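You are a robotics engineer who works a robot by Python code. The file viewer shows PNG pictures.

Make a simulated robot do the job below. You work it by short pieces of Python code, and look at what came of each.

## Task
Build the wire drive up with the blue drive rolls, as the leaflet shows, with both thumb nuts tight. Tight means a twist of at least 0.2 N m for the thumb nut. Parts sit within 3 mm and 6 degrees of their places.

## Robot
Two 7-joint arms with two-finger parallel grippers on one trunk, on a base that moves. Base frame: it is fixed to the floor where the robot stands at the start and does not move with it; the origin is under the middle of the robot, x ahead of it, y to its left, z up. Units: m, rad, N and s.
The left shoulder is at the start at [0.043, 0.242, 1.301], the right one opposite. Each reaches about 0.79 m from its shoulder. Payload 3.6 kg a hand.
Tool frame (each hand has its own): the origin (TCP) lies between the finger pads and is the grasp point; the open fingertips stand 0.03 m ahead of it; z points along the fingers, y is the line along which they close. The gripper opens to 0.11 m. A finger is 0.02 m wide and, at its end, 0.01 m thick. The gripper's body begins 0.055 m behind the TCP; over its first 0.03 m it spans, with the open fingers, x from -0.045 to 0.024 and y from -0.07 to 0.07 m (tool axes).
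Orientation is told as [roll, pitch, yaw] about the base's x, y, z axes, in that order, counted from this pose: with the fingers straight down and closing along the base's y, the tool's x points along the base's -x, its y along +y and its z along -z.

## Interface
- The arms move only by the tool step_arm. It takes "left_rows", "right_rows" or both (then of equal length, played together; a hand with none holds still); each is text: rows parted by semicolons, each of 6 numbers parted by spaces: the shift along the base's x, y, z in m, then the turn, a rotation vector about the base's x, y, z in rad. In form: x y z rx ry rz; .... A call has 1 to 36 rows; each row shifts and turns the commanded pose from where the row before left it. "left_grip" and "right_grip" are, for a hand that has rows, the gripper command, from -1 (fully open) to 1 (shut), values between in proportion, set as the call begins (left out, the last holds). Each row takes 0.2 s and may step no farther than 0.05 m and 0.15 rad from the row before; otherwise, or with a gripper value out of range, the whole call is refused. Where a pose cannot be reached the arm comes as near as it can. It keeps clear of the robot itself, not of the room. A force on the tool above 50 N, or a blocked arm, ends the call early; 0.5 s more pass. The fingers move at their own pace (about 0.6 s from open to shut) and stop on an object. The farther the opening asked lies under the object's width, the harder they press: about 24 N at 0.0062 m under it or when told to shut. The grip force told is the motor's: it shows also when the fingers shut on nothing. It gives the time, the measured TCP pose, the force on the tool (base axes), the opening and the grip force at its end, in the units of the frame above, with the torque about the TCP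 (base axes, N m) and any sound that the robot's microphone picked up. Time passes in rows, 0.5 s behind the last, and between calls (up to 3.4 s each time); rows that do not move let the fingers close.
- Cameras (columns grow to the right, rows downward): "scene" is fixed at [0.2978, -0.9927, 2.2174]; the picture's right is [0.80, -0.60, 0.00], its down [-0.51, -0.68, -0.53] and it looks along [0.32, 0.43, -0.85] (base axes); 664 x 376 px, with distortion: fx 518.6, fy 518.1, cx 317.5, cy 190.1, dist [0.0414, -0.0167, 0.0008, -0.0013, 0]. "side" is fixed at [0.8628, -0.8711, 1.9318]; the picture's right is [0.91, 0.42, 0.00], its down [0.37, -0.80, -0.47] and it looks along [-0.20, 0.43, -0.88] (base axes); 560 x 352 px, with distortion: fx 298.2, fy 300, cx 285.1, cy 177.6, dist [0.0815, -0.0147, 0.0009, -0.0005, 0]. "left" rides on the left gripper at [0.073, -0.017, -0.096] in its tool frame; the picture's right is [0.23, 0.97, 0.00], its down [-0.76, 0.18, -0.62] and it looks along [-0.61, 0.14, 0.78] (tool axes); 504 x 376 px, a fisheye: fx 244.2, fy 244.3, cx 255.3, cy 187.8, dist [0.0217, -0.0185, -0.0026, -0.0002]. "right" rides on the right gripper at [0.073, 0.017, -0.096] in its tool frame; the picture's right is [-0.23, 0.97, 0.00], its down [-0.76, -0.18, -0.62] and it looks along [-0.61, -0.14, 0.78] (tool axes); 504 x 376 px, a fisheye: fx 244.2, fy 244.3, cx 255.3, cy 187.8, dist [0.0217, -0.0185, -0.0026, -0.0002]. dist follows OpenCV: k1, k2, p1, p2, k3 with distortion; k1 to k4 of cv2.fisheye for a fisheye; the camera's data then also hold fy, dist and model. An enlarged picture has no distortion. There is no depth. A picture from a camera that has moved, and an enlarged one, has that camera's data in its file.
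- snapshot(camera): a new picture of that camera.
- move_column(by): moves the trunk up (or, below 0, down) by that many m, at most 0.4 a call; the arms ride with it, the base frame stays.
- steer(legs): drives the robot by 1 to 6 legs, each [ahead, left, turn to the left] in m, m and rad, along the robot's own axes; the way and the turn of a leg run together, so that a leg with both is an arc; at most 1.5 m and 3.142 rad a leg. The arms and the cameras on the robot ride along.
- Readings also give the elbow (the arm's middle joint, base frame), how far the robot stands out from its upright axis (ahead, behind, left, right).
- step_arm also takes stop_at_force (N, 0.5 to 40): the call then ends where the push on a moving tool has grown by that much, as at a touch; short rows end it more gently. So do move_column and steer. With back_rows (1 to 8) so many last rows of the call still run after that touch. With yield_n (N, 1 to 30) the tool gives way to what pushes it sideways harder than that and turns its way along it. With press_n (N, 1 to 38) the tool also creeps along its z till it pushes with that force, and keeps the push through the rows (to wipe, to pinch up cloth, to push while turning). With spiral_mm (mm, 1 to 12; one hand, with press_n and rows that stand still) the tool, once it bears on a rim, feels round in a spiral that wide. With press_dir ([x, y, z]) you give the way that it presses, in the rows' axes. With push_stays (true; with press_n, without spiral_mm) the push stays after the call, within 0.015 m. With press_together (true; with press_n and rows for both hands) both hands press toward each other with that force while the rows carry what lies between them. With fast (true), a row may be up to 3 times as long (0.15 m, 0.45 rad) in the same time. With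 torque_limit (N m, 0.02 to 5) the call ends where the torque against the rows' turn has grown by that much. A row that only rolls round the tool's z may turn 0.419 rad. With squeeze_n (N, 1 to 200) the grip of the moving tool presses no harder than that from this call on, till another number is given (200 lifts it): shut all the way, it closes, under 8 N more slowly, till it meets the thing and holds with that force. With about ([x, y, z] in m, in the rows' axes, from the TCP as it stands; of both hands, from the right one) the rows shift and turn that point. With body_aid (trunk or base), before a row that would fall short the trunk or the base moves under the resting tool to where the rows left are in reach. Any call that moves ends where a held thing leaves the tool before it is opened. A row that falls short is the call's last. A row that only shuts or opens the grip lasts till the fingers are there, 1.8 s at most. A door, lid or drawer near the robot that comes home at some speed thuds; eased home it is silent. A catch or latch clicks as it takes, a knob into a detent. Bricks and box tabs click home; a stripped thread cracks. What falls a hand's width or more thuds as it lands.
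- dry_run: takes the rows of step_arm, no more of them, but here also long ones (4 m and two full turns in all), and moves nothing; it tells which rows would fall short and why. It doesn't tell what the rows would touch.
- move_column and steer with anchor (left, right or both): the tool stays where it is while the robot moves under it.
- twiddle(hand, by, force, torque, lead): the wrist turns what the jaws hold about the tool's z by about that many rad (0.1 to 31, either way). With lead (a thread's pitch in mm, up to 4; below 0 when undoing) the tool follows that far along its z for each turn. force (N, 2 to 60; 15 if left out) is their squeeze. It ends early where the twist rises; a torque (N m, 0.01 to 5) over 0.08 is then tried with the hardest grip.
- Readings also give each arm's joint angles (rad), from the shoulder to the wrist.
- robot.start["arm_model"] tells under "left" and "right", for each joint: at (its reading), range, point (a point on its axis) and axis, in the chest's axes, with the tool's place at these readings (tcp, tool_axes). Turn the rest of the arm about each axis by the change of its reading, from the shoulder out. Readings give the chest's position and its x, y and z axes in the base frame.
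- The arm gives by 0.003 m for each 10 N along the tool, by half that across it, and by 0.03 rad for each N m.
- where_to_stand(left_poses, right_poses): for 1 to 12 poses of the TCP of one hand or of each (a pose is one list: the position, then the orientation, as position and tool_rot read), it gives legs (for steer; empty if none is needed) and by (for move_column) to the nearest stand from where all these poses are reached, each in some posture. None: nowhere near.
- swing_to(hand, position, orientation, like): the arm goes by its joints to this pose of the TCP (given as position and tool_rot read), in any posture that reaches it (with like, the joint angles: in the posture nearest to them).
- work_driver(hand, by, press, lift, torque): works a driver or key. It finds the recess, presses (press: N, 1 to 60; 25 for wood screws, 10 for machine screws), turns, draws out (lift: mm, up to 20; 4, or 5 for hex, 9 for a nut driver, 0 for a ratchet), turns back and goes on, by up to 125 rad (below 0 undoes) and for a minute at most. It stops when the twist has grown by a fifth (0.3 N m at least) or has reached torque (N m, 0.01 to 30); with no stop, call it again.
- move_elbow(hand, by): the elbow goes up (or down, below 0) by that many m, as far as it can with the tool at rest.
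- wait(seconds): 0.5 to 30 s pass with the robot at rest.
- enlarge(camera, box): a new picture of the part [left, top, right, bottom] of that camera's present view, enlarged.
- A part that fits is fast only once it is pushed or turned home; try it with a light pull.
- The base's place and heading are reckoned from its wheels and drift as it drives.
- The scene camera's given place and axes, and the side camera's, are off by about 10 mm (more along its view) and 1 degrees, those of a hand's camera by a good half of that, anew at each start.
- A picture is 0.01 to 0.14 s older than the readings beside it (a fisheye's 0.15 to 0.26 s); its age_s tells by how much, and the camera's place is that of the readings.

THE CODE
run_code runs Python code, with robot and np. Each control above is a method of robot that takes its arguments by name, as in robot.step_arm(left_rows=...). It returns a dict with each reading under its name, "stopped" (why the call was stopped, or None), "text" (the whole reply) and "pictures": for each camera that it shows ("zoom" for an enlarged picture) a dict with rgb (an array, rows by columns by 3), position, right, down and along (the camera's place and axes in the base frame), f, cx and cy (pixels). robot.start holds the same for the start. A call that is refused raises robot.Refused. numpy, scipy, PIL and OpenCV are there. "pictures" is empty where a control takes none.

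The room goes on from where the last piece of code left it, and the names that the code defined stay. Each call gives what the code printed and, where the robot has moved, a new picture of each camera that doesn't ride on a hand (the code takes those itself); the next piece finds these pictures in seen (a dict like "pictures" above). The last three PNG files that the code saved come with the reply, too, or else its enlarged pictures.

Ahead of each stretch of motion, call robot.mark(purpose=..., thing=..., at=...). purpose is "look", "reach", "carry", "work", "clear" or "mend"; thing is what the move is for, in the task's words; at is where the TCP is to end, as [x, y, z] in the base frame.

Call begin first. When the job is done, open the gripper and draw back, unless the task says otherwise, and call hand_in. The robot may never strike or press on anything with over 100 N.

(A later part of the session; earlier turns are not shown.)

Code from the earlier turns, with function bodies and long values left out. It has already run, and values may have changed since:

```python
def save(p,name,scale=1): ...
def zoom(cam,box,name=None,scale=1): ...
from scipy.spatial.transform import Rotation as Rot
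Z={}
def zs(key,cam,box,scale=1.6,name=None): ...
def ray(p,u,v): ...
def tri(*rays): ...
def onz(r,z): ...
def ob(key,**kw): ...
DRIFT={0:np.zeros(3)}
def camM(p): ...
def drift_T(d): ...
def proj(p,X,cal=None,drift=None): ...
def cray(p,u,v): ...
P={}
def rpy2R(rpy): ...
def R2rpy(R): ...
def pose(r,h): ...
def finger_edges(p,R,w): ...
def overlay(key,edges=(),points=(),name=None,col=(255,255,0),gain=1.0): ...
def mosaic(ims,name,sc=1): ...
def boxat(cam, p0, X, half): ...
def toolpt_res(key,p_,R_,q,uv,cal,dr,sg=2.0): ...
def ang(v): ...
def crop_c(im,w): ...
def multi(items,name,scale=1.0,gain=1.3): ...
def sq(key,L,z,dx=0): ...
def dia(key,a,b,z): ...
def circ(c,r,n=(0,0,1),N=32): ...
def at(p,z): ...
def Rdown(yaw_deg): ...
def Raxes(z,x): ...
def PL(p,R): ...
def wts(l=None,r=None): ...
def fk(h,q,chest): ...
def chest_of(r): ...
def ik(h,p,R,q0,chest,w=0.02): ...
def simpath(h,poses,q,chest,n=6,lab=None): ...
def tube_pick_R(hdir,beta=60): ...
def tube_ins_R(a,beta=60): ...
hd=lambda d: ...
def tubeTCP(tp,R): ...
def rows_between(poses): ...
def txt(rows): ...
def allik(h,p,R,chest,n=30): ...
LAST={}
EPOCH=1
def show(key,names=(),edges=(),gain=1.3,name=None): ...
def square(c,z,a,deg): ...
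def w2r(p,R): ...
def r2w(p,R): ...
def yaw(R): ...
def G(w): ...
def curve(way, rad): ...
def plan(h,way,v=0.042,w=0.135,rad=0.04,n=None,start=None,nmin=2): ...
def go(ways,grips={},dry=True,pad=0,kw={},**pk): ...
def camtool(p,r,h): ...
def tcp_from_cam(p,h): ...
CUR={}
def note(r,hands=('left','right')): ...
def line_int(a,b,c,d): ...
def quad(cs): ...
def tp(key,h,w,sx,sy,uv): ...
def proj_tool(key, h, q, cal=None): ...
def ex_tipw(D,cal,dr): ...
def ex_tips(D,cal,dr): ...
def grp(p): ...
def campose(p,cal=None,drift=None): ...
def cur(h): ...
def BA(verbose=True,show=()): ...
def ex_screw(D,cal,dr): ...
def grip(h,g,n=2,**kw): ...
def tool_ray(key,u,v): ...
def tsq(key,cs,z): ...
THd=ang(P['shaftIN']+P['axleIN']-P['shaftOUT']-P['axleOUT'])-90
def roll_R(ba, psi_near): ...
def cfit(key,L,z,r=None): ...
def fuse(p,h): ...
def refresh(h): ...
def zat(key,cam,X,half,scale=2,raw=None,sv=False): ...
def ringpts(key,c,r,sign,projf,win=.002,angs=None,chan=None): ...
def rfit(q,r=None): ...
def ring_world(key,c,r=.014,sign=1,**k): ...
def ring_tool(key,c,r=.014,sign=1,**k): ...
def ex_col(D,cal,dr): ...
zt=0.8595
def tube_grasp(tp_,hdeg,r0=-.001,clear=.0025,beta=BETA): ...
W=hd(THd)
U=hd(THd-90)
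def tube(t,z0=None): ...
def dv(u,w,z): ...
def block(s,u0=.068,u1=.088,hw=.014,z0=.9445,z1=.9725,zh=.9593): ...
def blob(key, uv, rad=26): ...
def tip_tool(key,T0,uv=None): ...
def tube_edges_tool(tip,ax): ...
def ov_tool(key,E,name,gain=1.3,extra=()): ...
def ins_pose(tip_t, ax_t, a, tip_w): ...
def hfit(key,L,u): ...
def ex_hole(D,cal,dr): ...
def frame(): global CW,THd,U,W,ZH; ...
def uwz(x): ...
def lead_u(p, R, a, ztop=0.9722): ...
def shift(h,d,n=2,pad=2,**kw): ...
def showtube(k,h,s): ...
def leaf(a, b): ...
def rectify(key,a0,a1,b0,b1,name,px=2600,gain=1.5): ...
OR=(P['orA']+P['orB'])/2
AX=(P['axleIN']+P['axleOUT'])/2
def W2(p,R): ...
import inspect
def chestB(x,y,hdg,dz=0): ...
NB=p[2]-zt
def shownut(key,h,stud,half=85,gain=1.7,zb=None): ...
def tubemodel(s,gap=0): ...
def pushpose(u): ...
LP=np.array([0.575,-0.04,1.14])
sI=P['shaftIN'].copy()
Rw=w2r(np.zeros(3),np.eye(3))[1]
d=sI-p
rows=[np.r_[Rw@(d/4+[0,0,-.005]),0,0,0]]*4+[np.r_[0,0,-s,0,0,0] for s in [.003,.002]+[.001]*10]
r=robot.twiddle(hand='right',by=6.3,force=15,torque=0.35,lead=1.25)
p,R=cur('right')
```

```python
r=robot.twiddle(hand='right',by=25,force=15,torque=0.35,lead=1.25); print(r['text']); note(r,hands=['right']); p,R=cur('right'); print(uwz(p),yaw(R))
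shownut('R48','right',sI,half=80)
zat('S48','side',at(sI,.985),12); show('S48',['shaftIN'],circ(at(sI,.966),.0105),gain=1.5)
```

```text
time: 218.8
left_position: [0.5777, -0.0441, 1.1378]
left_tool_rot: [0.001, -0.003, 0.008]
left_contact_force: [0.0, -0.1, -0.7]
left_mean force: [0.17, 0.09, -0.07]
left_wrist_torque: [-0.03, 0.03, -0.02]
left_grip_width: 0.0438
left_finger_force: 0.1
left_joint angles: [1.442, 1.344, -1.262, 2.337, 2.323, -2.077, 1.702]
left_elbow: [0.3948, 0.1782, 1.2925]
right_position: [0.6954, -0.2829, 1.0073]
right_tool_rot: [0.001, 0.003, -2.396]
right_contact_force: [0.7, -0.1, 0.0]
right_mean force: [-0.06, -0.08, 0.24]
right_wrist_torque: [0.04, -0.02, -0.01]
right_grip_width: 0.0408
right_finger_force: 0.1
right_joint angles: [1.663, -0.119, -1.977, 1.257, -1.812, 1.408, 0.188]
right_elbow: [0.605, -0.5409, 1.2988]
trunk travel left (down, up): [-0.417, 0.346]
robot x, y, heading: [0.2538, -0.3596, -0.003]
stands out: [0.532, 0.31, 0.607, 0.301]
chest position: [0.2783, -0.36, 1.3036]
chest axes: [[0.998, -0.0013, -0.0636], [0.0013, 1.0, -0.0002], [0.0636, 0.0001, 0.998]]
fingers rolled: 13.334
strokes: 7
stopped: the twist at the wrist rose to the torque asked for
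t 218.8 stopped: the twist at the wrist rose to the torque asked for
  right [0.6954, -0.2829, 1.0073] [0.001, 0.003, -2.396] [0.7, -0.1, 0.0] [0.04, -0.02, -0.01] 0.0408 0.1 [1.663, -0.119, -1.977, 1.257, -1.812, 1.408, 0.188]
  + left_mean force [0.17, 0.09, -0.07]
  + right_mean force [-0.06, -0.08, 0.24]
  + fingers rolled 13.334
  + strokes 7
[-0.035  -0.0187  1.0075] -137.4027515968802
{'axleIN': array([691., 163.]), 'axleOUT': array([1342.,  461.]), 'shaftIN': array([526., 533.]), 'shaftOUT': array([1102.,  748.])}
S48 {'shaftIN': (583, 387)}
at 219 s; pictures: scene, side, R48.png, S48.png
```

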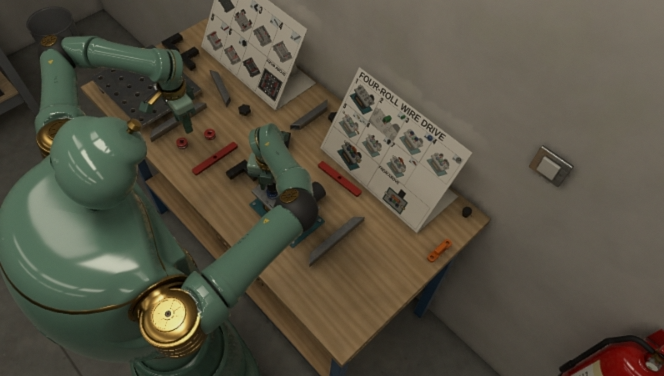

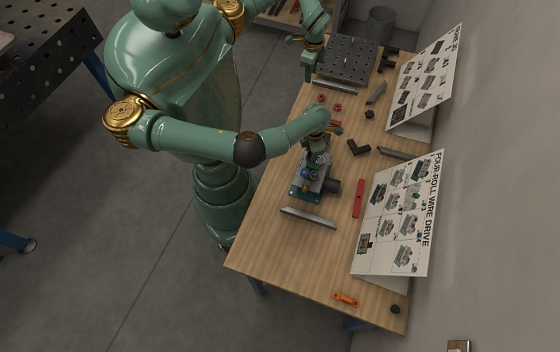

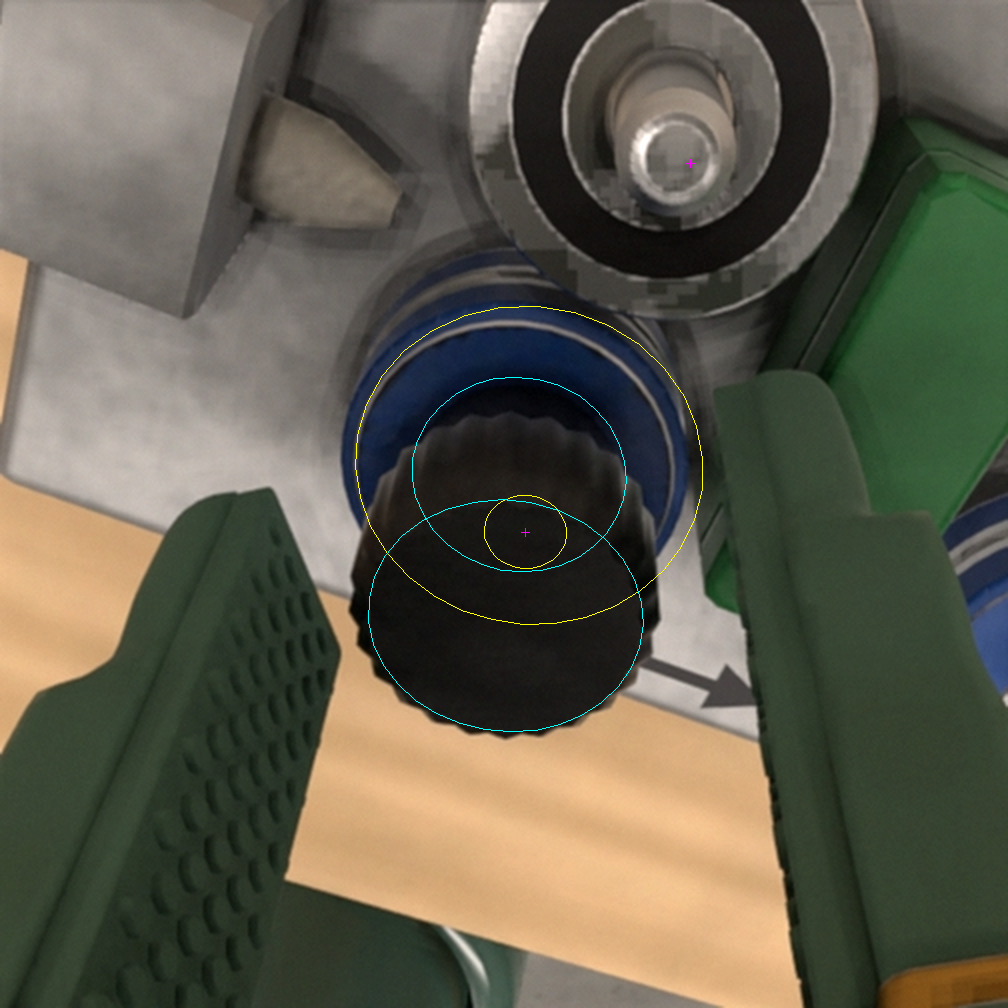

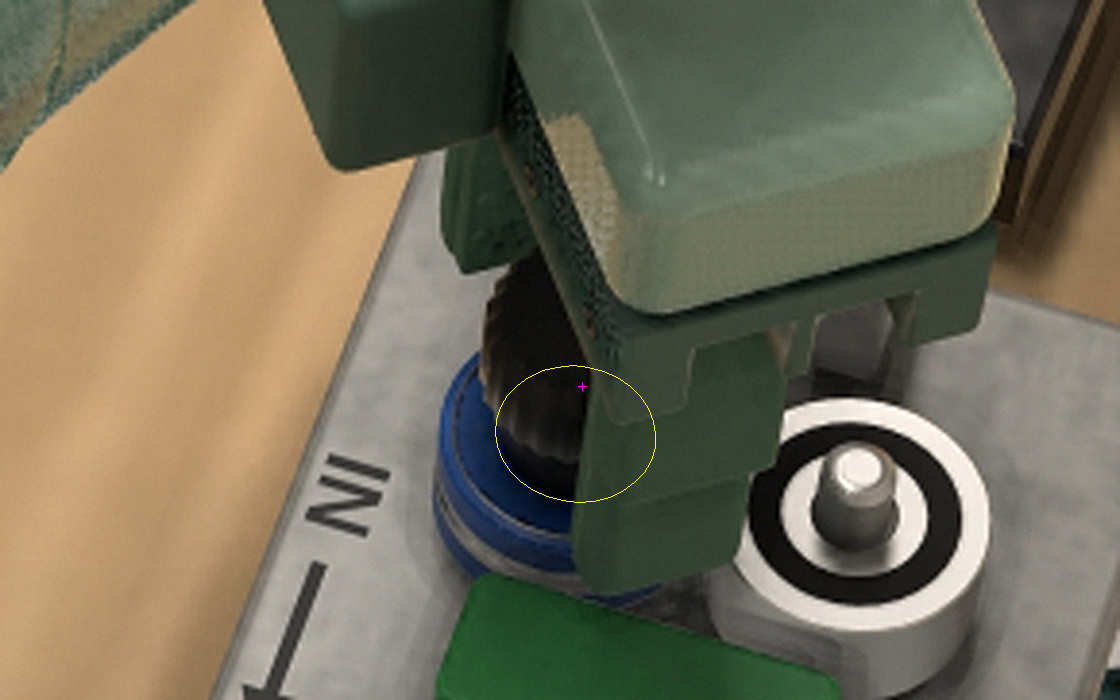

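```python
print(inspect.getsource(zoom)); 
zs('C50','scene',[470,230,664,376],1.5)
zs('S50','side',[380,200,560,352],1.5)
zs('S51','side',[120,120,330,330],1.5)
print([ (k,np.round(campose(v)[0],2),np.round(campose(v)[1][:,2],2)) for k,v in Z.items() if v['cam']=='right'][:12])
```

```text
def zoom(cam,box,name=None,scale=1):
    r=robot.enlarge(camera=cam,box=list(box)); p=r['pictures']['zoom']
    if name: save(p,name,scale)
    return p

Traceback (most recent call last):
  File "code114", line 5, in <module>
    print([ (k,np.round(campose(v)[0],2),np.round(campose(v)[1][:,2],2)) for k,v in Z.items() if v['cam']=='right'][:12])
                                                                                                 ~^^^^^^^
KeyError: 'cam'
at 219 s; pictures: C50.png, S50.png, S51.png
```

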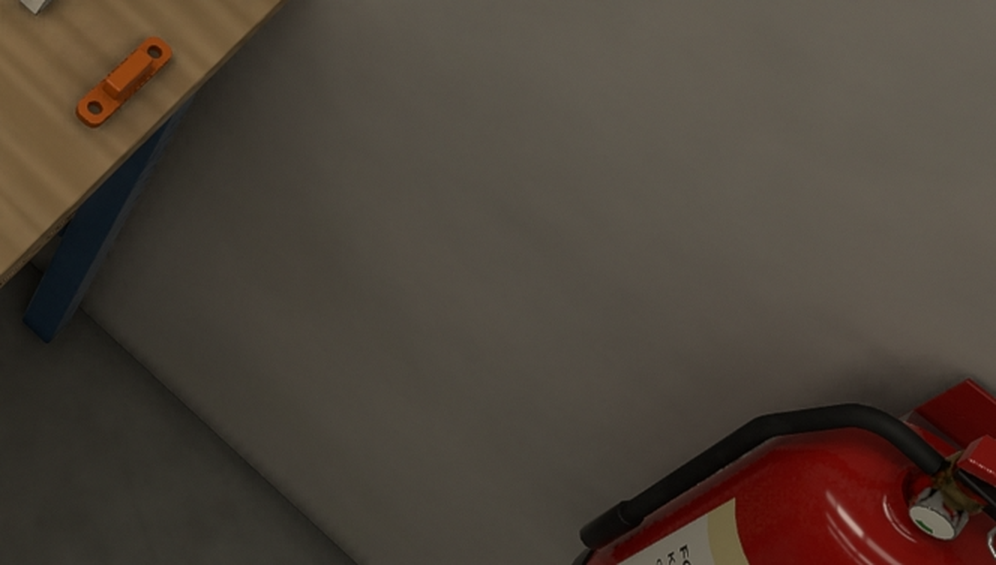

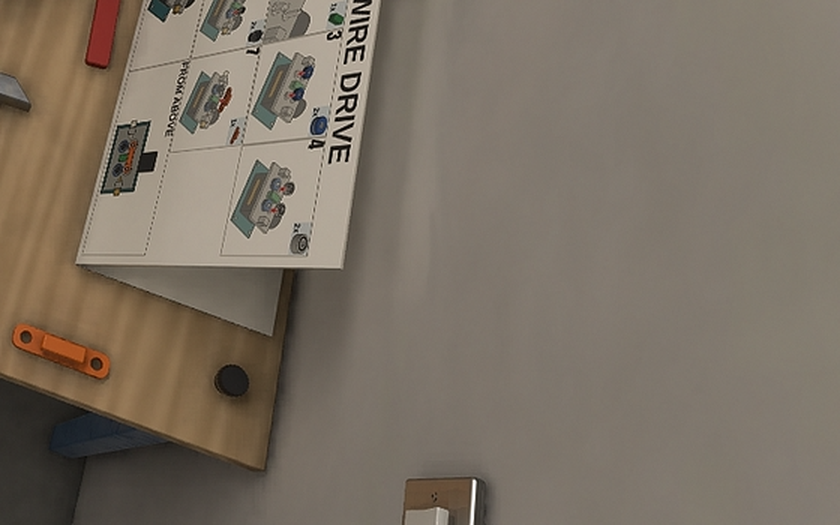

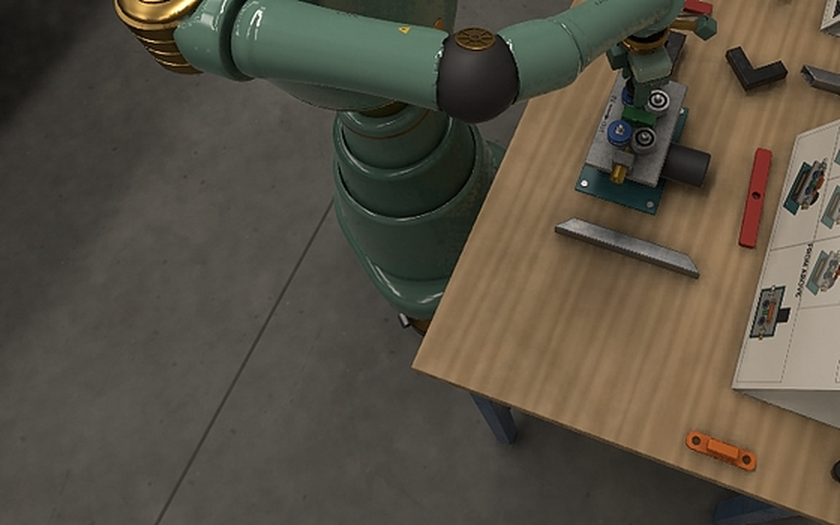

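```python
for uv in [(85,310),(200,420),(355,562)]: print('wall foot scene',onz(cray(Z['C50'],*uv),0))
for uv in [(87,460),(74,520)]: print('wall foot side',onz(cray(Z['S50'],*uv),0))
print('leg foot',onz(cray(Z['C50'],47,342),0),onz(cray(Z['C50'],22,322),0),onz(cray(Z['S50'],63,457),0),onz(cray(Z['S50'],50,446),0))
print('leg front',onz(cray(Z['S51'],502,444),0),onz(cray(Z['S51'],515,441),0))
def onx(ray,n,d): o,v=ray; return o+v*(d-o@n)/(v@n)
w0=onz(cray(Z['C50'],85,310),0); w1=onz(cray(Z['C50'],355,562),0); print('wall dir',np.degrees(np.arctan2(*(w1-w0)[[1,0]])),'W.d',w0@W,w1@W,'nut2',P['nut2']@W,'tBR',P['tBR']@W)
dW=(w0@W+w1@W)/2
for nm,uv,off in [('bracket',(968,381),.005),('gauge',(930,520),.12),('hose top',(840,410),.085),('hose end',(583,535),.085),('body edge',(790,440),.085),('handle',(975,455),.085)]: print(nm,onx(cray(Z['C50'],*uv),W,dW-off))
for nm,uv in [('handle tip',(62,642)),('label',(560,610)),('body right',(600,815))]:
    for off in(.06,.12): print(nm,off,onx(cray(Z['L43'],*uv),W,dW-off))
print('switch',onx(cray(Z['S50'],485,480),W,dW),onx(cray(Z['S50'],406,480),W,dW-.01))
o,v=cray(Z['L43'],90,230); print(o,v); o,v=cray(Z['L43'],400,410); print(o,v,onz((o,v),0));o,v=cray(Z['L43'],540,425); print(o,v,onz((o,v),0))
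```

```text
wall foot scene [ 1.2032 -0.6644  0.    ]
wall foot scene [ 1.2184 -0.8329  0.    ]
wall foot scene [ 1.2424 -1.0408  0.    ]
wall foot side [ 1.2013 -0.656   0.    ]
wall foot side [ 1.2115 -0.7457  0.    ]
leg foot [ 1.1425 -0.6661  0.    ] [ 1.1356 -0.6319  0.    ] [ 1.1646 -0.6688  0.    ] [ 1.1398 -0.6628  0.    ]
leg front [ 0.6294 -0.7306  0.    ] [ 0.6542 -0.7112  0.    ]
wall dir -84.055996165987 W.d 1.122943023823796 1.120563135354232 nut2 1.069505813939828 tBR 1.1186472519529487
bracket [ 1.2537 -1.178   0.935 ]
gauge [ 1.1417 -1.2119  0.9563]
hose top [ 1.1689 -1.1393  0.9363]
hose end [ 1.167  -1.1219  0.5635]
body edge [ 1.1689 -1.1394  0.8703]
handle [ 1.1755 -1.1992  0.9902]
handle tip 0.06 [ 1.2267 -1.4347  1.0665]
handle tip 0.12 [ 1.1472 -1.2618  1.0629]
label 0.06 [ 1.242  -1.5733  0.6983]
label 0.12 [ 1.1605 -1.3822  0.7431]
body right 0.06 [ 1.1917 -1.1181  0.7867]
body right 0.12 [ 1.1169 -0.9867  0.8199]
switch [ 1.2061 -0.7019  1.2229] [ 1.1965 -0.7055  1.1444]
[ 0.6221 -0.119   1.0391] [ 0.2494 -0.9678 -0.0345]
[ 0.6221 -0.119   1.0391] [ 0.3016 -0.9418 -0.1487] [ 2.7304 -6.7022  0.    ]
[ 0.6221 -0.119   1.0391] [ 0.2968 -0.9307 -0.2136] [ 2.0659 -4.6461  0.    ]
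at 219 s; pictures: none, as the robot has not moved
```

```python
def boxE(p,R,x,y,z):
    c=[p+R@np.array([a,b,d]) for a in x for b in y for d in z]; return [(c[i],c[j]) for i in range(8) for j in range(i) if bin(i^j).count('1')==1]
def handE(h):
    p,R=cur(h); s=1 if h=='right' else -1
    return boxE(p,R,(-.024,.024),(-.055,.055),(-.072,-.055))+boxE(p,R,(-.045,-.024),(-.02,.02),(-.12,-.055))+circ(p-.13*R[:,2],.05,R[:,2])+circ(p-.19*R[:,2],.05,R[:,2])
for k,c,h,hf in (('S52','side','right',36),('S53','side','left',30),('C53','scene','left',55)):
    p,R=cur(h); zat(k,c,p-.08*R[:,2],hf); show(k,[],handE(h),gain=1.5)
```

```text
S52 {}
S53 {}
C53 {}
at 219 s; pictures: S52.png, S53.png, C53.png
```

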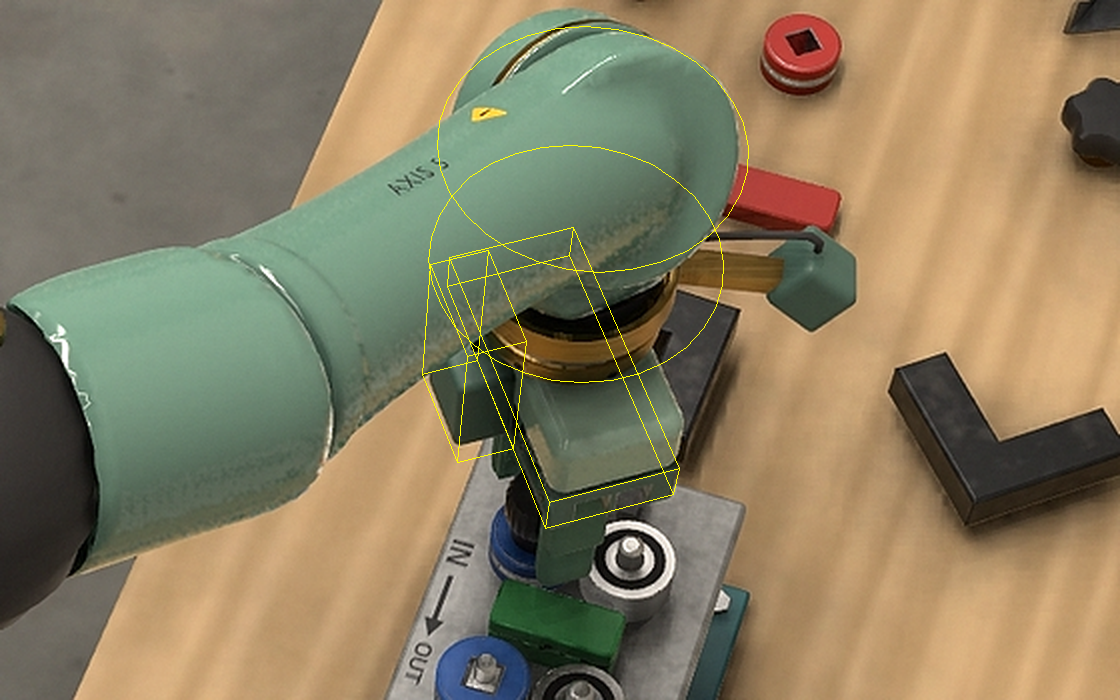

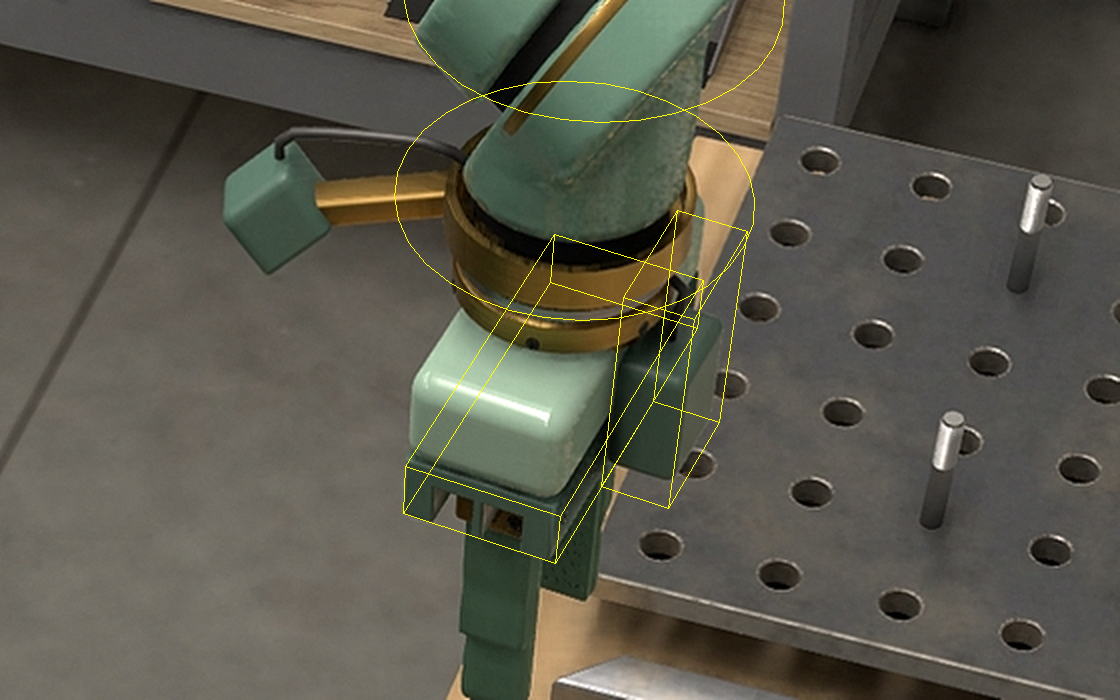

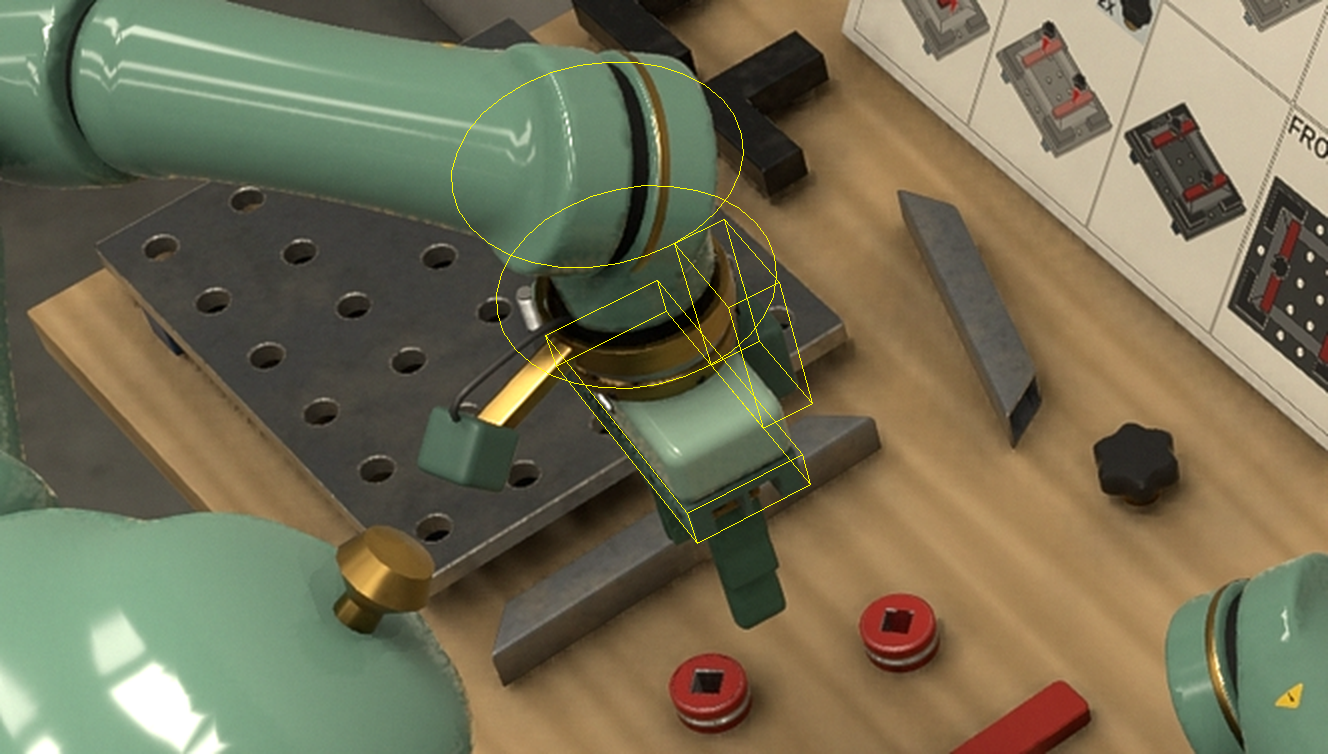

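```python
ch=chest_of(LAST); qL=np.array(LAST['left_joint angles'])
def Rlean(yw,lean):
    R=Rdown(yw); return R@Rot.from_euler('y',-np.radians(lean)).as_matrix()
Rn=Rlean(THd+45,20); print(Rn, 'z axis toward corner?',Rn[:,2]@W,Rn[:,2]@(-U))
n2=P['nut2']; sO=P['shaftOUT']; print(AX,OR)
def seq():
    g=at(n2,.879)-.021*Rn[:,2]
    Rs=Rlean(60,20); gs=at(sO,.971+.0195)-.021*Rs[:,2]
    return [(g-.07*Rn[:,2],Rn),(g,Rn),(g-.12*Rn[:,2]+[-.03,-.03,0],Rn),(gs+[0,0,.04],Rs),(gs,Rs),(at(sO,1.011),Rdown(60)),(at(sO,1.011),Rdown(-60)),(at(sO,1.011),Rdown(-170)),(at(sO,1.07),Rdown(-20)),(at(OR,.95),Rdown(5.7)),(at(OR,.895),Rdown(5.7)),(at(OR,1.0),Rdown(5.7)),(at(AX,1.05),Rdown(96.3)),(at(AX,1.0),Rdown(96.3))]
for (bx,by,hh) in [(0.68,-1.09,12),(0.68,-1.09,25),(0.72,-1.08,15)]:
    print(bx,by,hh); cb=chestB(bx,by,hh)
    simpath('left',seq(),qL,cb,n=4)
```

```text
[[-0.5875 -0.7805  0.2138]
 [-0.7334  0.6252  0.2669]
 [-0.342   0.     -0.9397]] z axis toward corner? 0.24184476264797522 0.24184476264797522
[ 0.7326 -0.3109  0.9774] [ 0.9972 -0.6778  0.8682]
0.68 -1.09 12
0 [ 1.14  0.84 -1.36  1.58  1.38 -1.64  1.98] err 0.0000 0.000 elbow [ 0.83 -0.59  1.2 ]
1 [ 1.05  0.75 -1.37  1.33  1.25 -1.42  1.81] err 0.0000 0.000 elbow [ 0.84 -0.61  1.17]
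2 [ 1.21  0.91 -1.39  1.89  1.52 -1.85  2.25] err 0.0000 0.000 elbow [ 0.82 -0.58  1.22]
3 [ 1.34  2.15 -1.72  1.7   1.79 -0.98  0.71] err 0.0000 0.000 elbow [ 0.48 -0.6   1.34]
4 [ 1.37  2.09 -1.85  1.66  1.71 -0.85  0.7 ] err 0.0000 0.000 elbow [ 0.49 -0.59  1.33]
5 [ 1.33  1.89 -1.76  1.34  2.16 -1.33  0.6 ] err 0.0000 0.000 elbow [ 0.54 -0.56  1.32]
6 [ 1.63  1.92 -1.91  1.34  2.08 -1.47 -1.43] err 0.0000 0.000 elbow [ 0.53 -0.57  1.29]
7 [ 2.96  2.28 -2.1   1.36  1.71 -2.57 -2.99] err 0.0060 0.025 elbow [ 0.59 -0.6   1.12]
8 [ 2.48  2.08 -1.99  1.39  1.97 -2.31 -0.37] err 0.0000 0.000 elbow [ 0.54 -0.58  1.2 ]
9 [ 1.86  0.98 -2.43  1.89  1.75 -1.05  1.05] err 0.0000 0.000 elbow [ 0.8  -0.56  1.32]
10 [ 1.69  0.91 -2.42  1.77  1.66 -0.91  1.04] err 0.0000 0.000 elbow [ 0.83 -0.57  1.29]
11 [ 2.    1.04 -2.43  1.97  1.87 -1.18  1.07] err 0.0000 0.000 elbow [ 0.79 -0.56  1.35]
12 [ 2.15  1.81 -2.1   1.11  2.04 -1.81  1.37] err 0.0000 0.000 elbow [ 0.57 -0.55  1.26]
13 [ 2.17  1.77 -2.34  1.05  2.06 -1.56  1.24] err 0.0000 0.000 elbow [ 0.58 -0.55  1.26]
0.68 -1.09 25
0 [ 1.2   0.47 -1.38  1.29  1.35 -1.62  1.8 ] err 0.0000 0.000 elbow [ 0.81 -0.63  1.19]
1 [ 1.14  0.35 -1.39  0.98  1.23 -1.38  1.59] err 0.0000 0.000 elbow [ 0.83 -0.67  1.16]
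2 [ 1.27  0.57 -1.42  1.63  1.5  -1.84  2.1 ] err 0.0000 0.000 elbow [ 0.79 -0.61  1.21]
3 [ 1.2   1.8  -1.48  1.65  1.74 -1.09  0.84] err 0.0000 0.000 elbow [ 0.45 -0.59  1.32]
4 [ 1.17  1.75 -1.57  1.61  1.68 -0.94  0.83] err 0.0000 0.000 elbow [ 0.46 -0.58  1.31]
5 [ 1.22  1.54 -1.49  1.25  2.1  -1.48  0.73] err 0.0000 0.000 elbow [ 0.52 -0.56  1.29]
6 [ 1.2   1.54 -1.47  1.25  2.1  -1.48 -1.36] err 0.0000 0.000 elbow [ 0.52 -0.56  1.29]
7 [ 0.33  0.84  0.54  1.26  1.58 -2.57 -2.99] err 0.0037 0.015 elbow [ 0.58 -0.6   1.12]
8 [ 0.15  1.19  0.33  1.31  1.93 -2.33 -0.31] err 0.0000 0.000 elbow [ 0.53 -0.57  1.2 ]
9 [ 0.63  0.51 -0.59  1.66  1.61 -2.36  1.13] err 0.0000 0.000 elbow [ 0.72 -0.66  1.08]
10 [ 0.56  0.46 -0.59  1.54  1.38 -2.15  0.92] err 0.0000 0.000 elbow [ 0.71 -0.67  1.06]
11 [ 0.77  0.6  -0.7   1.73  1.85 -2.45  1.31] err 0.0000 0.000 elbow [ 0.72 -0.63  1.11]
12 [ 0.64  1.19 -0.23  0.98  1.81 -2.1   1.49] err 0.0000 0.000 elbow [ 0.58 -0.55  1.22]
13 [ 0.59  1.13 -0.22  0.91  1.7  -1.94  1.37] err 0.0000 0.000 elbow [ 0.58 -0.56  1.2 ]
0.72 -1.08 15
0 [ 1.12  0.85 -1.38  1.72  1.37 -1.69  2.06] err 0.0000 0.000 elbow [ 0.84 -0.57  1.2 ]
1 [ 1.03  0.77 -1.39  1.48  1.22 -1.47  1.9 ] err 0.0000 0.000 elbow [ 0.85 -0.59  1.17]
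2 [ 1.2   0.91 -1.41  2.    1.52 -1.9   2.34] err 0.0000 0.000 elbow [ 0.83 -0.56  1.22]
3 [ 1.35  2.17 -1.73  1.74  1.79 -0.97  0.65] err 0.0000 0.000 elbow [ 0.49 -0.61  1.34]
4 [ 1.38  2.12 -1.86  1.7   1.71 -0.85  0.65] err 0.0000 0.000 elbow [ 0.49 -0.6   1.33]
5 [ 1.33  1.92 -1.76  1.4   2.14 -1.32  0.58] err 0.0000 0.000 elbow [ 0.55 -0.56  1.32]
6 [ 1.63  1.95 -1.9   1.4   2.06 -1.47 -1.45] err 0.0000 0.000 elbow [ 0.54 -0.57  1.29]
7 [ 2.96  2.32 -2.07  1.41  1.75 -2.64 -2.99] err 0.0051 0.021 elbow [ 0.6  -0.61  1.11]
8 [ 2.43  2.1  -1.97  1.45  2.   -2.31 -0.39] err 0.0000 0.000 elbow [ 0.54 -0.58  1.2 ]
9 [ 1.83  1.   -2.4   2.    1.66 -1.08  1.15] err 0.0000 0.000 elbow [ 0.81 -0.54  1.32]
10 [ 1.67  0.93 -2.39  1.88  1.55 -0.95  1.14] err 0.0000 0.000 elbow [ 0.83 -0.55  1.29]
11 [ 1.98  1.06 -2.4   2.08  1.8  -1.21  1.15] err 0.0000 0.000 elbow [ 0.79 -0.54  1.34]
12 [ 2.09  1.85 -2.04  1.19  2.04 -1.81  1.36] err 0.0000 0.000 elbow [ 0.57 -0.55  1.26]
13 [ 2.12  1.81 -2.26  1.14  2.03 -1.58  1.25] err 0.0000 0.000 elbow [ 0.58 -0.55  1.26]
at 219 s; pictures: none, as the robot has not moved
```

```python
p,R=cur('right'); RPk=np.array([0.53,-0.74,1.14])
way=[(at(p,1.10),R),(RPk,Rdown(-100))]
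simpath('right',[w2r(*a) for a in way],np.array(LAST['right_joint angles']),chest_of(LAST))
robot.mark(purpose='clear',thing='thumb nut',at=w2r(RPk,np.eye(3))[0].tolist())
r=go({'right':way},v=.042,rad=.05)
print(LAST['stands out'],LAST['right_elbow'])
save(CUR['right'],'Rfull.png',2)
zat('S54','side',dv(0,0,.97),22); show('S54',[],circ(at(sI,.966),.0098)+circ(at(sI,.993),.012),gain=1.4)
zat('C54','scene',at(sI,.975),14); show('C54',[],circ(at(sI,.966),.0098)+circ(at(sI,.993),.012),gain=1.8)
```

```text
0 [ 1.84 -0.08 -1.89  1.33 -1.73  1.55  0.13] err 0.0000 0.000 elbow [ 0.6  -0.55  1.36]
1 [ 2.31  1.65 -2.1   2.38 -2.23  2.1  -1.37] err 0.0000 0.000 elbow [ 0.31 -0.91  1.29]
t 222.4 stopped: None
  right [0.5349, -0.7427, 1.141] [0.0, 0.003, -1.743] [-0.3, 0.8, -0.5] [0.03, -0.03, -0.02] 0.0408 0.0 [2.361, 1.658, -2.15, 2.381, -2.232, 2.119, -1.384]
  + right joints allow a turn about the tool's z of [4.363, -1.571]
   right rows 16 err mm [ 0.3 -0.7  0.3] deg [ 0.17 -0.14 -0.16]
[0.376, 0.31, 0.607, 0.623] [0.3064, -0.9144, 1.2901]
S54 {}
C54 {}
at 222 s; pictures: scene, side, Rfull.png, S54.png, C54.png
```

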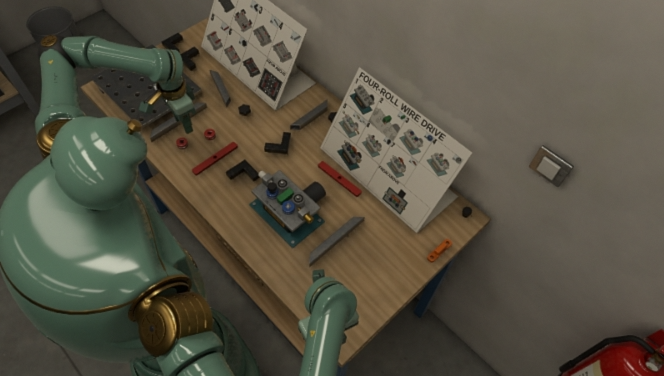

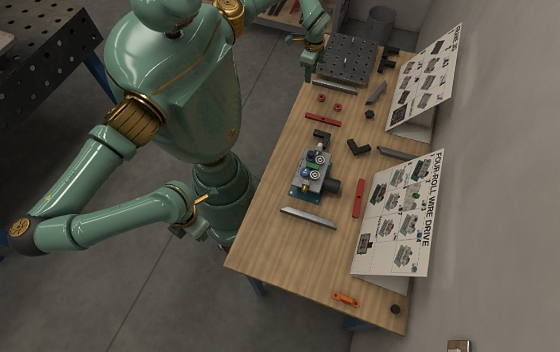

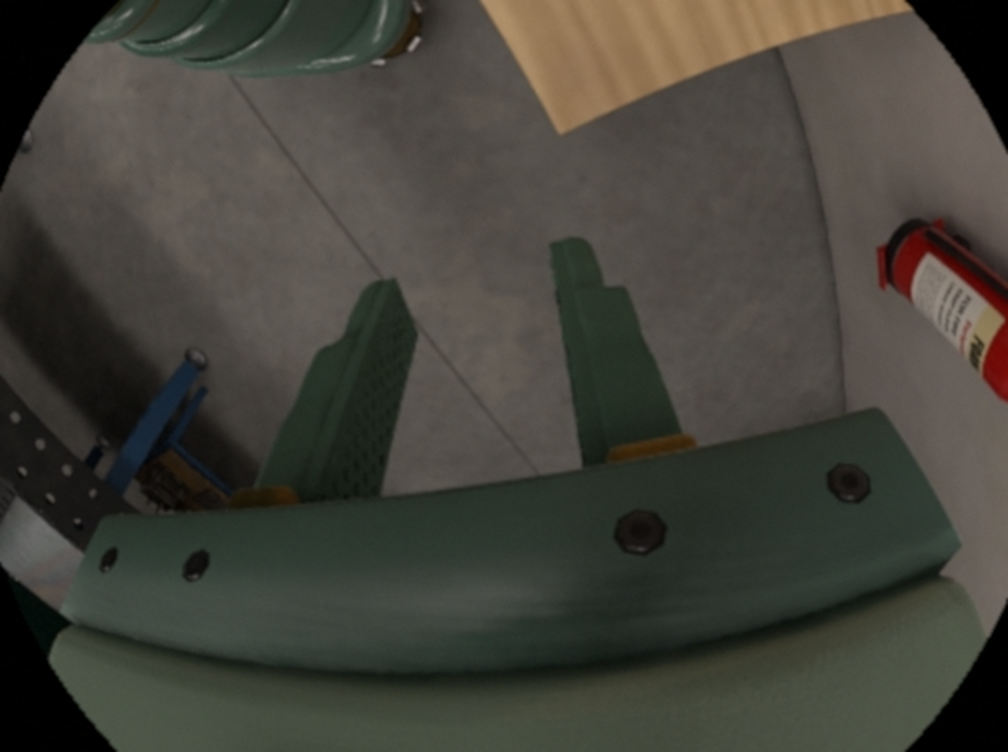

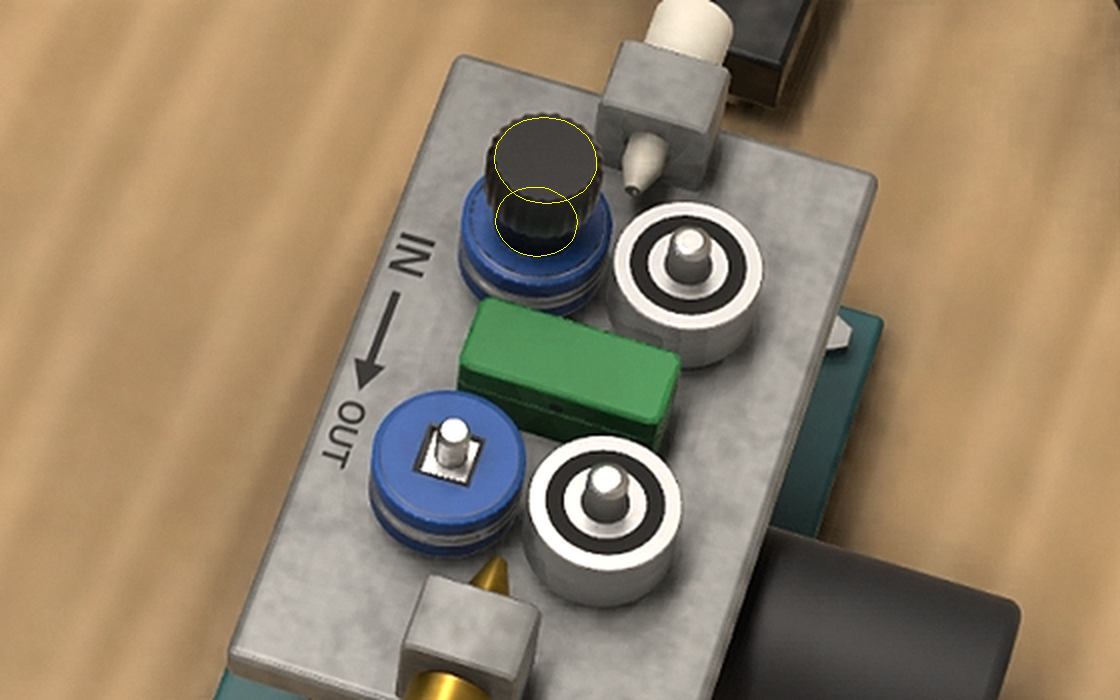

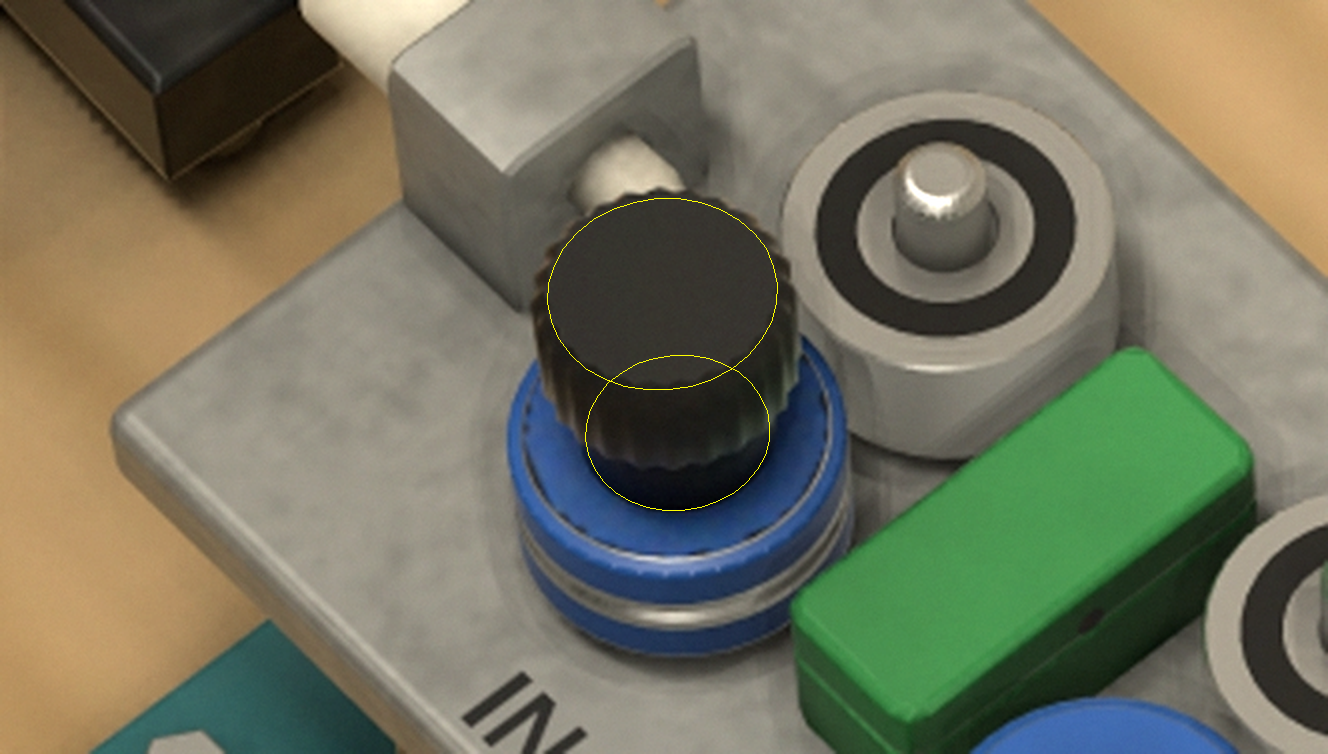

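```python
p=dict(zoom('right',[0,130,170,300])); p.update(scale=1.2,cam='right',epoch=EPOCH); Z['R55']=p; save(p,'R55.png',1.2)
def bridgeE(c,ang,zb,L=.09,w=.02,t=.008,hl=.044,hw=.014,hh=.012):
    R=np.c_[hd(ang),hd(ang+90),[0,0,1]]; o=at(c,zb)
    return boxE(o,R,(-L/2,L/2),(-w/2,w/2),(0,t))+boxE(o,R,(-hl/2,hl/2),(-hw/2,hw/2),(t,t+hh))+circ(o+R@[.034,0,t],.0055)+circ(o+R@[-.034,0,t],.0055)
zat('S55','side',OR,18); show('S55',['orA','orB'],bridgeE(OR,5.7,zt),gain=1.4)
zat('C55','scene',OR,18); show('C55',['orA','orB'],bridgeE(OR,5.7,zt),gain=1.8)
```

```text
S55 {'orA': (374, 300), 'orB': (773, 451)}
C55 {'orA': (516, 547), 'orB': (839, 246)}
at 222 s; pictures: R55.png, S55.png, C55.png
```

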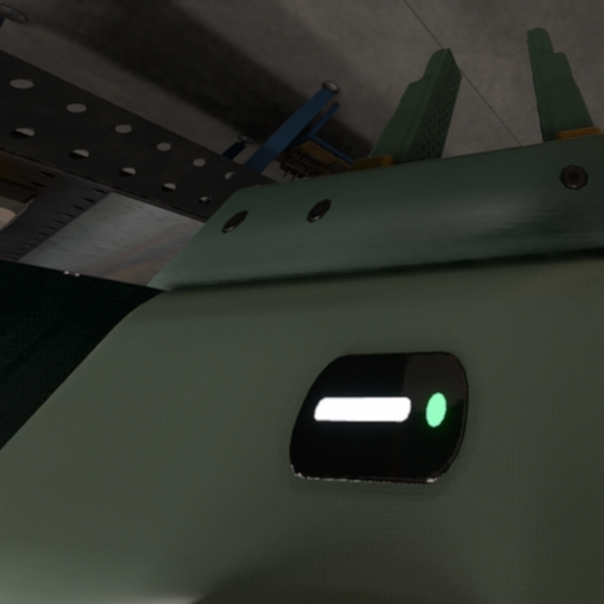

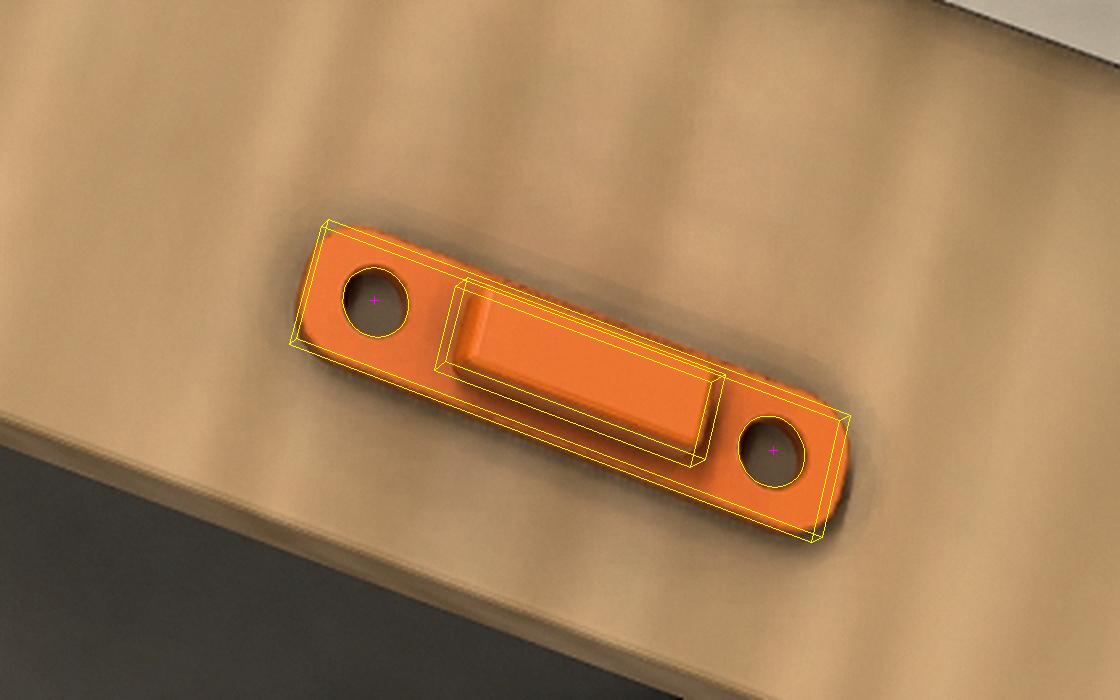

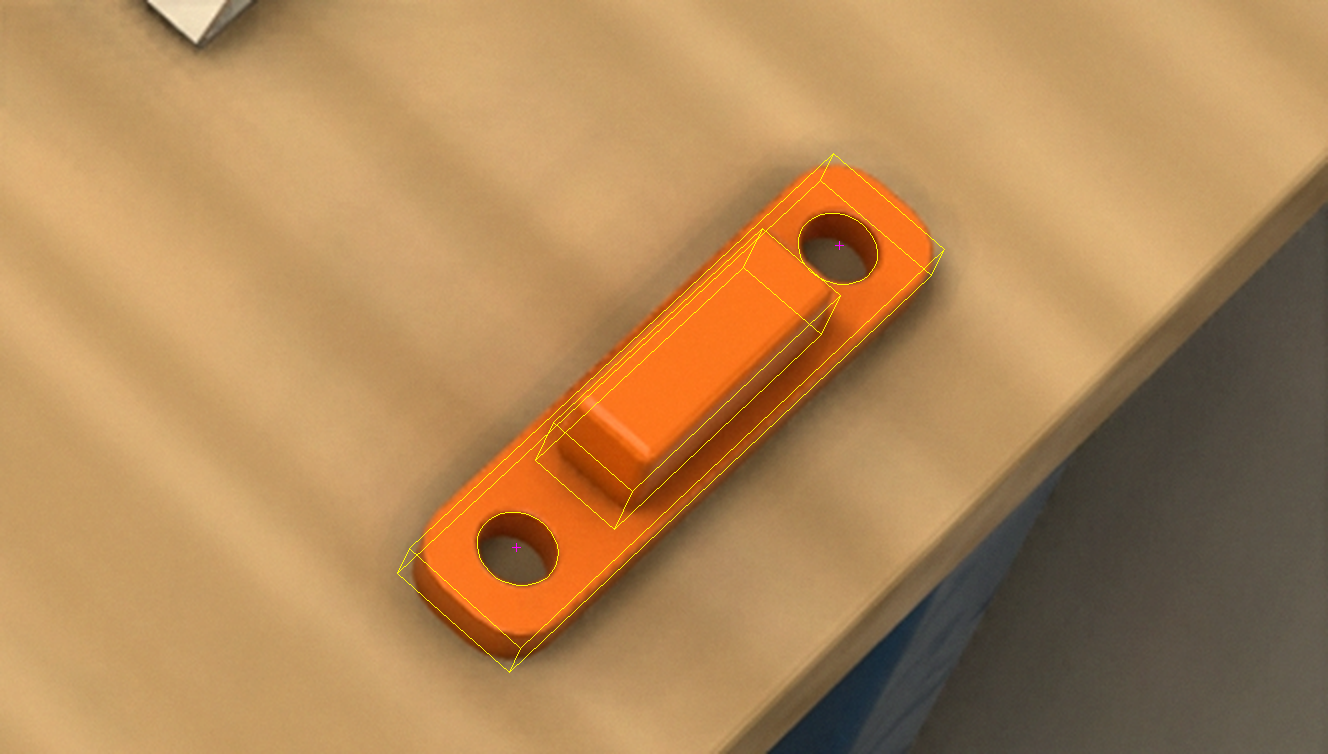

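```python
print('leg',onz(cray(Z['R55'],331,90),0),'leg2',onz(cray(Z['R55'],12,15),0))
for uv in [(0,50),(150,125),(268,183)]: print('apron low edge',onz(cray(Z['R55'],*uv),.68))
wp=[(0.254,-0.360,-0.003),(0.25,-0.85,0.0),(0.42,-1.085,np.radians(6)),(0.69,-1.095,np.radians(18))]
def legs_of(wp):
    L=[]
    for a,b in zip(wp[:-1],wp[1:]):
        th=b[2]-a[2]; d=np.array([[np.cos(a[2]),np.sin(a[2])],[-np.sin(a[2]),np.cos(a[2])]])@(np.array(b[:2])-a[:2])
        V=np.eye(2) if abs(th)<1e-6 else np.array([[np.sin(th),-(1-np.cos(th))],[1-np.cos(th),np.sin(th)]])/th
        L.append(np.r_[np.linalg.solve(V,d),th])
    return L
LEGS=legs_of(wp); print(np.round(LEGS,3))
x=np.array(wp[0]); tr=[]
for l in LEGS:
    for i in range(50):
        c,s=np.cos(x[2]+l[2]/100),np.sin(x[2]+l[2]/100); x=x+np.array([c*l[0]-s*l[1],s*l[0]+c*l[1],l[2]])/50; tr.append(x)
tr=np.array(tr); print(tr[-1])
for nm,q in [('leg corner',(0.615,-0.735)),('leg front',(0.61,-0.70)),('top corner',(0.572,-0.76)),('exting',(1.175,-1.21))]: print(nm,np.linalg.norm(tr[:,:2]-q,axis=1).min())
rh=np.array([[a[0]+np.cos(a[2])*.281+np.sin(a[2])*.383,a[1]+np.sin(a[2])*.281-np.cos(a[2])*.383] for a in tr]); print('right hand end',rh[-1],np.linalg.norm(rh-[1.175,-1.21],axis=1).min(),'to wall',(1.122-rh@W[:2]).min())
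```

```text
leg [-0.8467 -1.0893  0.    ] leg2 [-1.9444 -0.0839  0.    ]
apron low edge [-0.7227 -0.4409  0.68  ]
apron low edge [-0.7172 -0.7368  0.68  ]
apron low edge [-0.7028 -1.117   0.68  ]
[[-0.003 -0.49   0.003]
 [ 0.158 -0.244  0.105]
 [ 0.263 -0.066  0.209]]
[ 0.69   -1.095   0.3142]
leg corner 0.3628775504751059
leg front 0.3589443773297997
top corner 0.3172713639818851
exting 0.49844735611117763
right hand end [ 1.0756 -1.3724] 0.19042266811520583 to wall 0.20360992797890343
at 222 s; pictures: none, as the robot has not moved
```

```python
robot.mark(purpose='reach',thing='thumb nut',at=w2r(at(P['nut2'],.9),np.eye(3))[0].tolist())
r=robot.steer(legs=[[round(float(v),4) for v in l] for l in LEGS]); print(r['text'])
EPOCH=2; DRIFT[2]=DRIFT[1].copy(); note(r)
print(cur('left')[0],yaw(cur('left')[1]))
save(CUR['left'],'Lfull.png',2)
```

```text
time: 230.8
left_position: [0.902, -0.6961, 1.1371]
left_tool_rot: [-0.001, -0.006, 0.328]
left_contact_force: [0.5, 0.5, 0.6]
left_wrist_torque: [0.04, 0.0, -0.01]
left_grip_width: 0.0438
left_finger_force: 0.1
left_joint angles: [1.443, 1.344, -1.26, 2.339, 2.327, -2.079, 1.703]
left_elbow: [0.658, -0.5417, 1.2933]
right_position: [1.0821, -1.3728, 1.1393]
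right_tool_rot: [-0.002, -0.002, -1.422]
right_contact_force: [0.0, -0.4, 0.2]
right_wrist_torque: [-0.01, -0.01, 0.02]
right_grip_width: 0.0408
right_finger_force: 0.0
right_joint angles: [2.361, 1.655, -2.15, 2.381, -2.232, 2.121, -1.381]
right_elbow: [0.9188, -1.6068, 1.2909]
trunk travel left (down, up): [-0.416, 0.347]
robot x, y, heading: [0.6943, -1.0982, 0.321]
stands out: [0.376, 0.296, 0.607, 0.623]
chest position: [0.718, -1.0907, 1.3026]
chest axes: [[0.9475, 0.3133, -0.0643], [-0.314, 0.9494, 0.0002], [0.0611, 0.02, 0.9979]]
t 230.8 stopped: None
  left [0.902, -0.6961, 1.1371] [-0.001, -0.006, 0.328] [0.5, 0.5, 0.6] [0.04, 0.0, -0.01] 0.0438 0.1 [1.443, 1.344, -1.26, 2.339, 2.327, -2.079, 1.703]
  right [1.0821, -1.3728, 1.1393] [-0.002, -0.002, -1.422] [0.0, -0.4, 0.2] [-0.01, -0.01, 0.02] 0.0408 0.0 [2.361, 1.655, -2.15, 2.381, -2.232, 2.121, -1.381]
[ 0.8968 -0.6945  1.1367] 18.682789319426657
at 231 s; pictures: scene, side, Lfull.png
```

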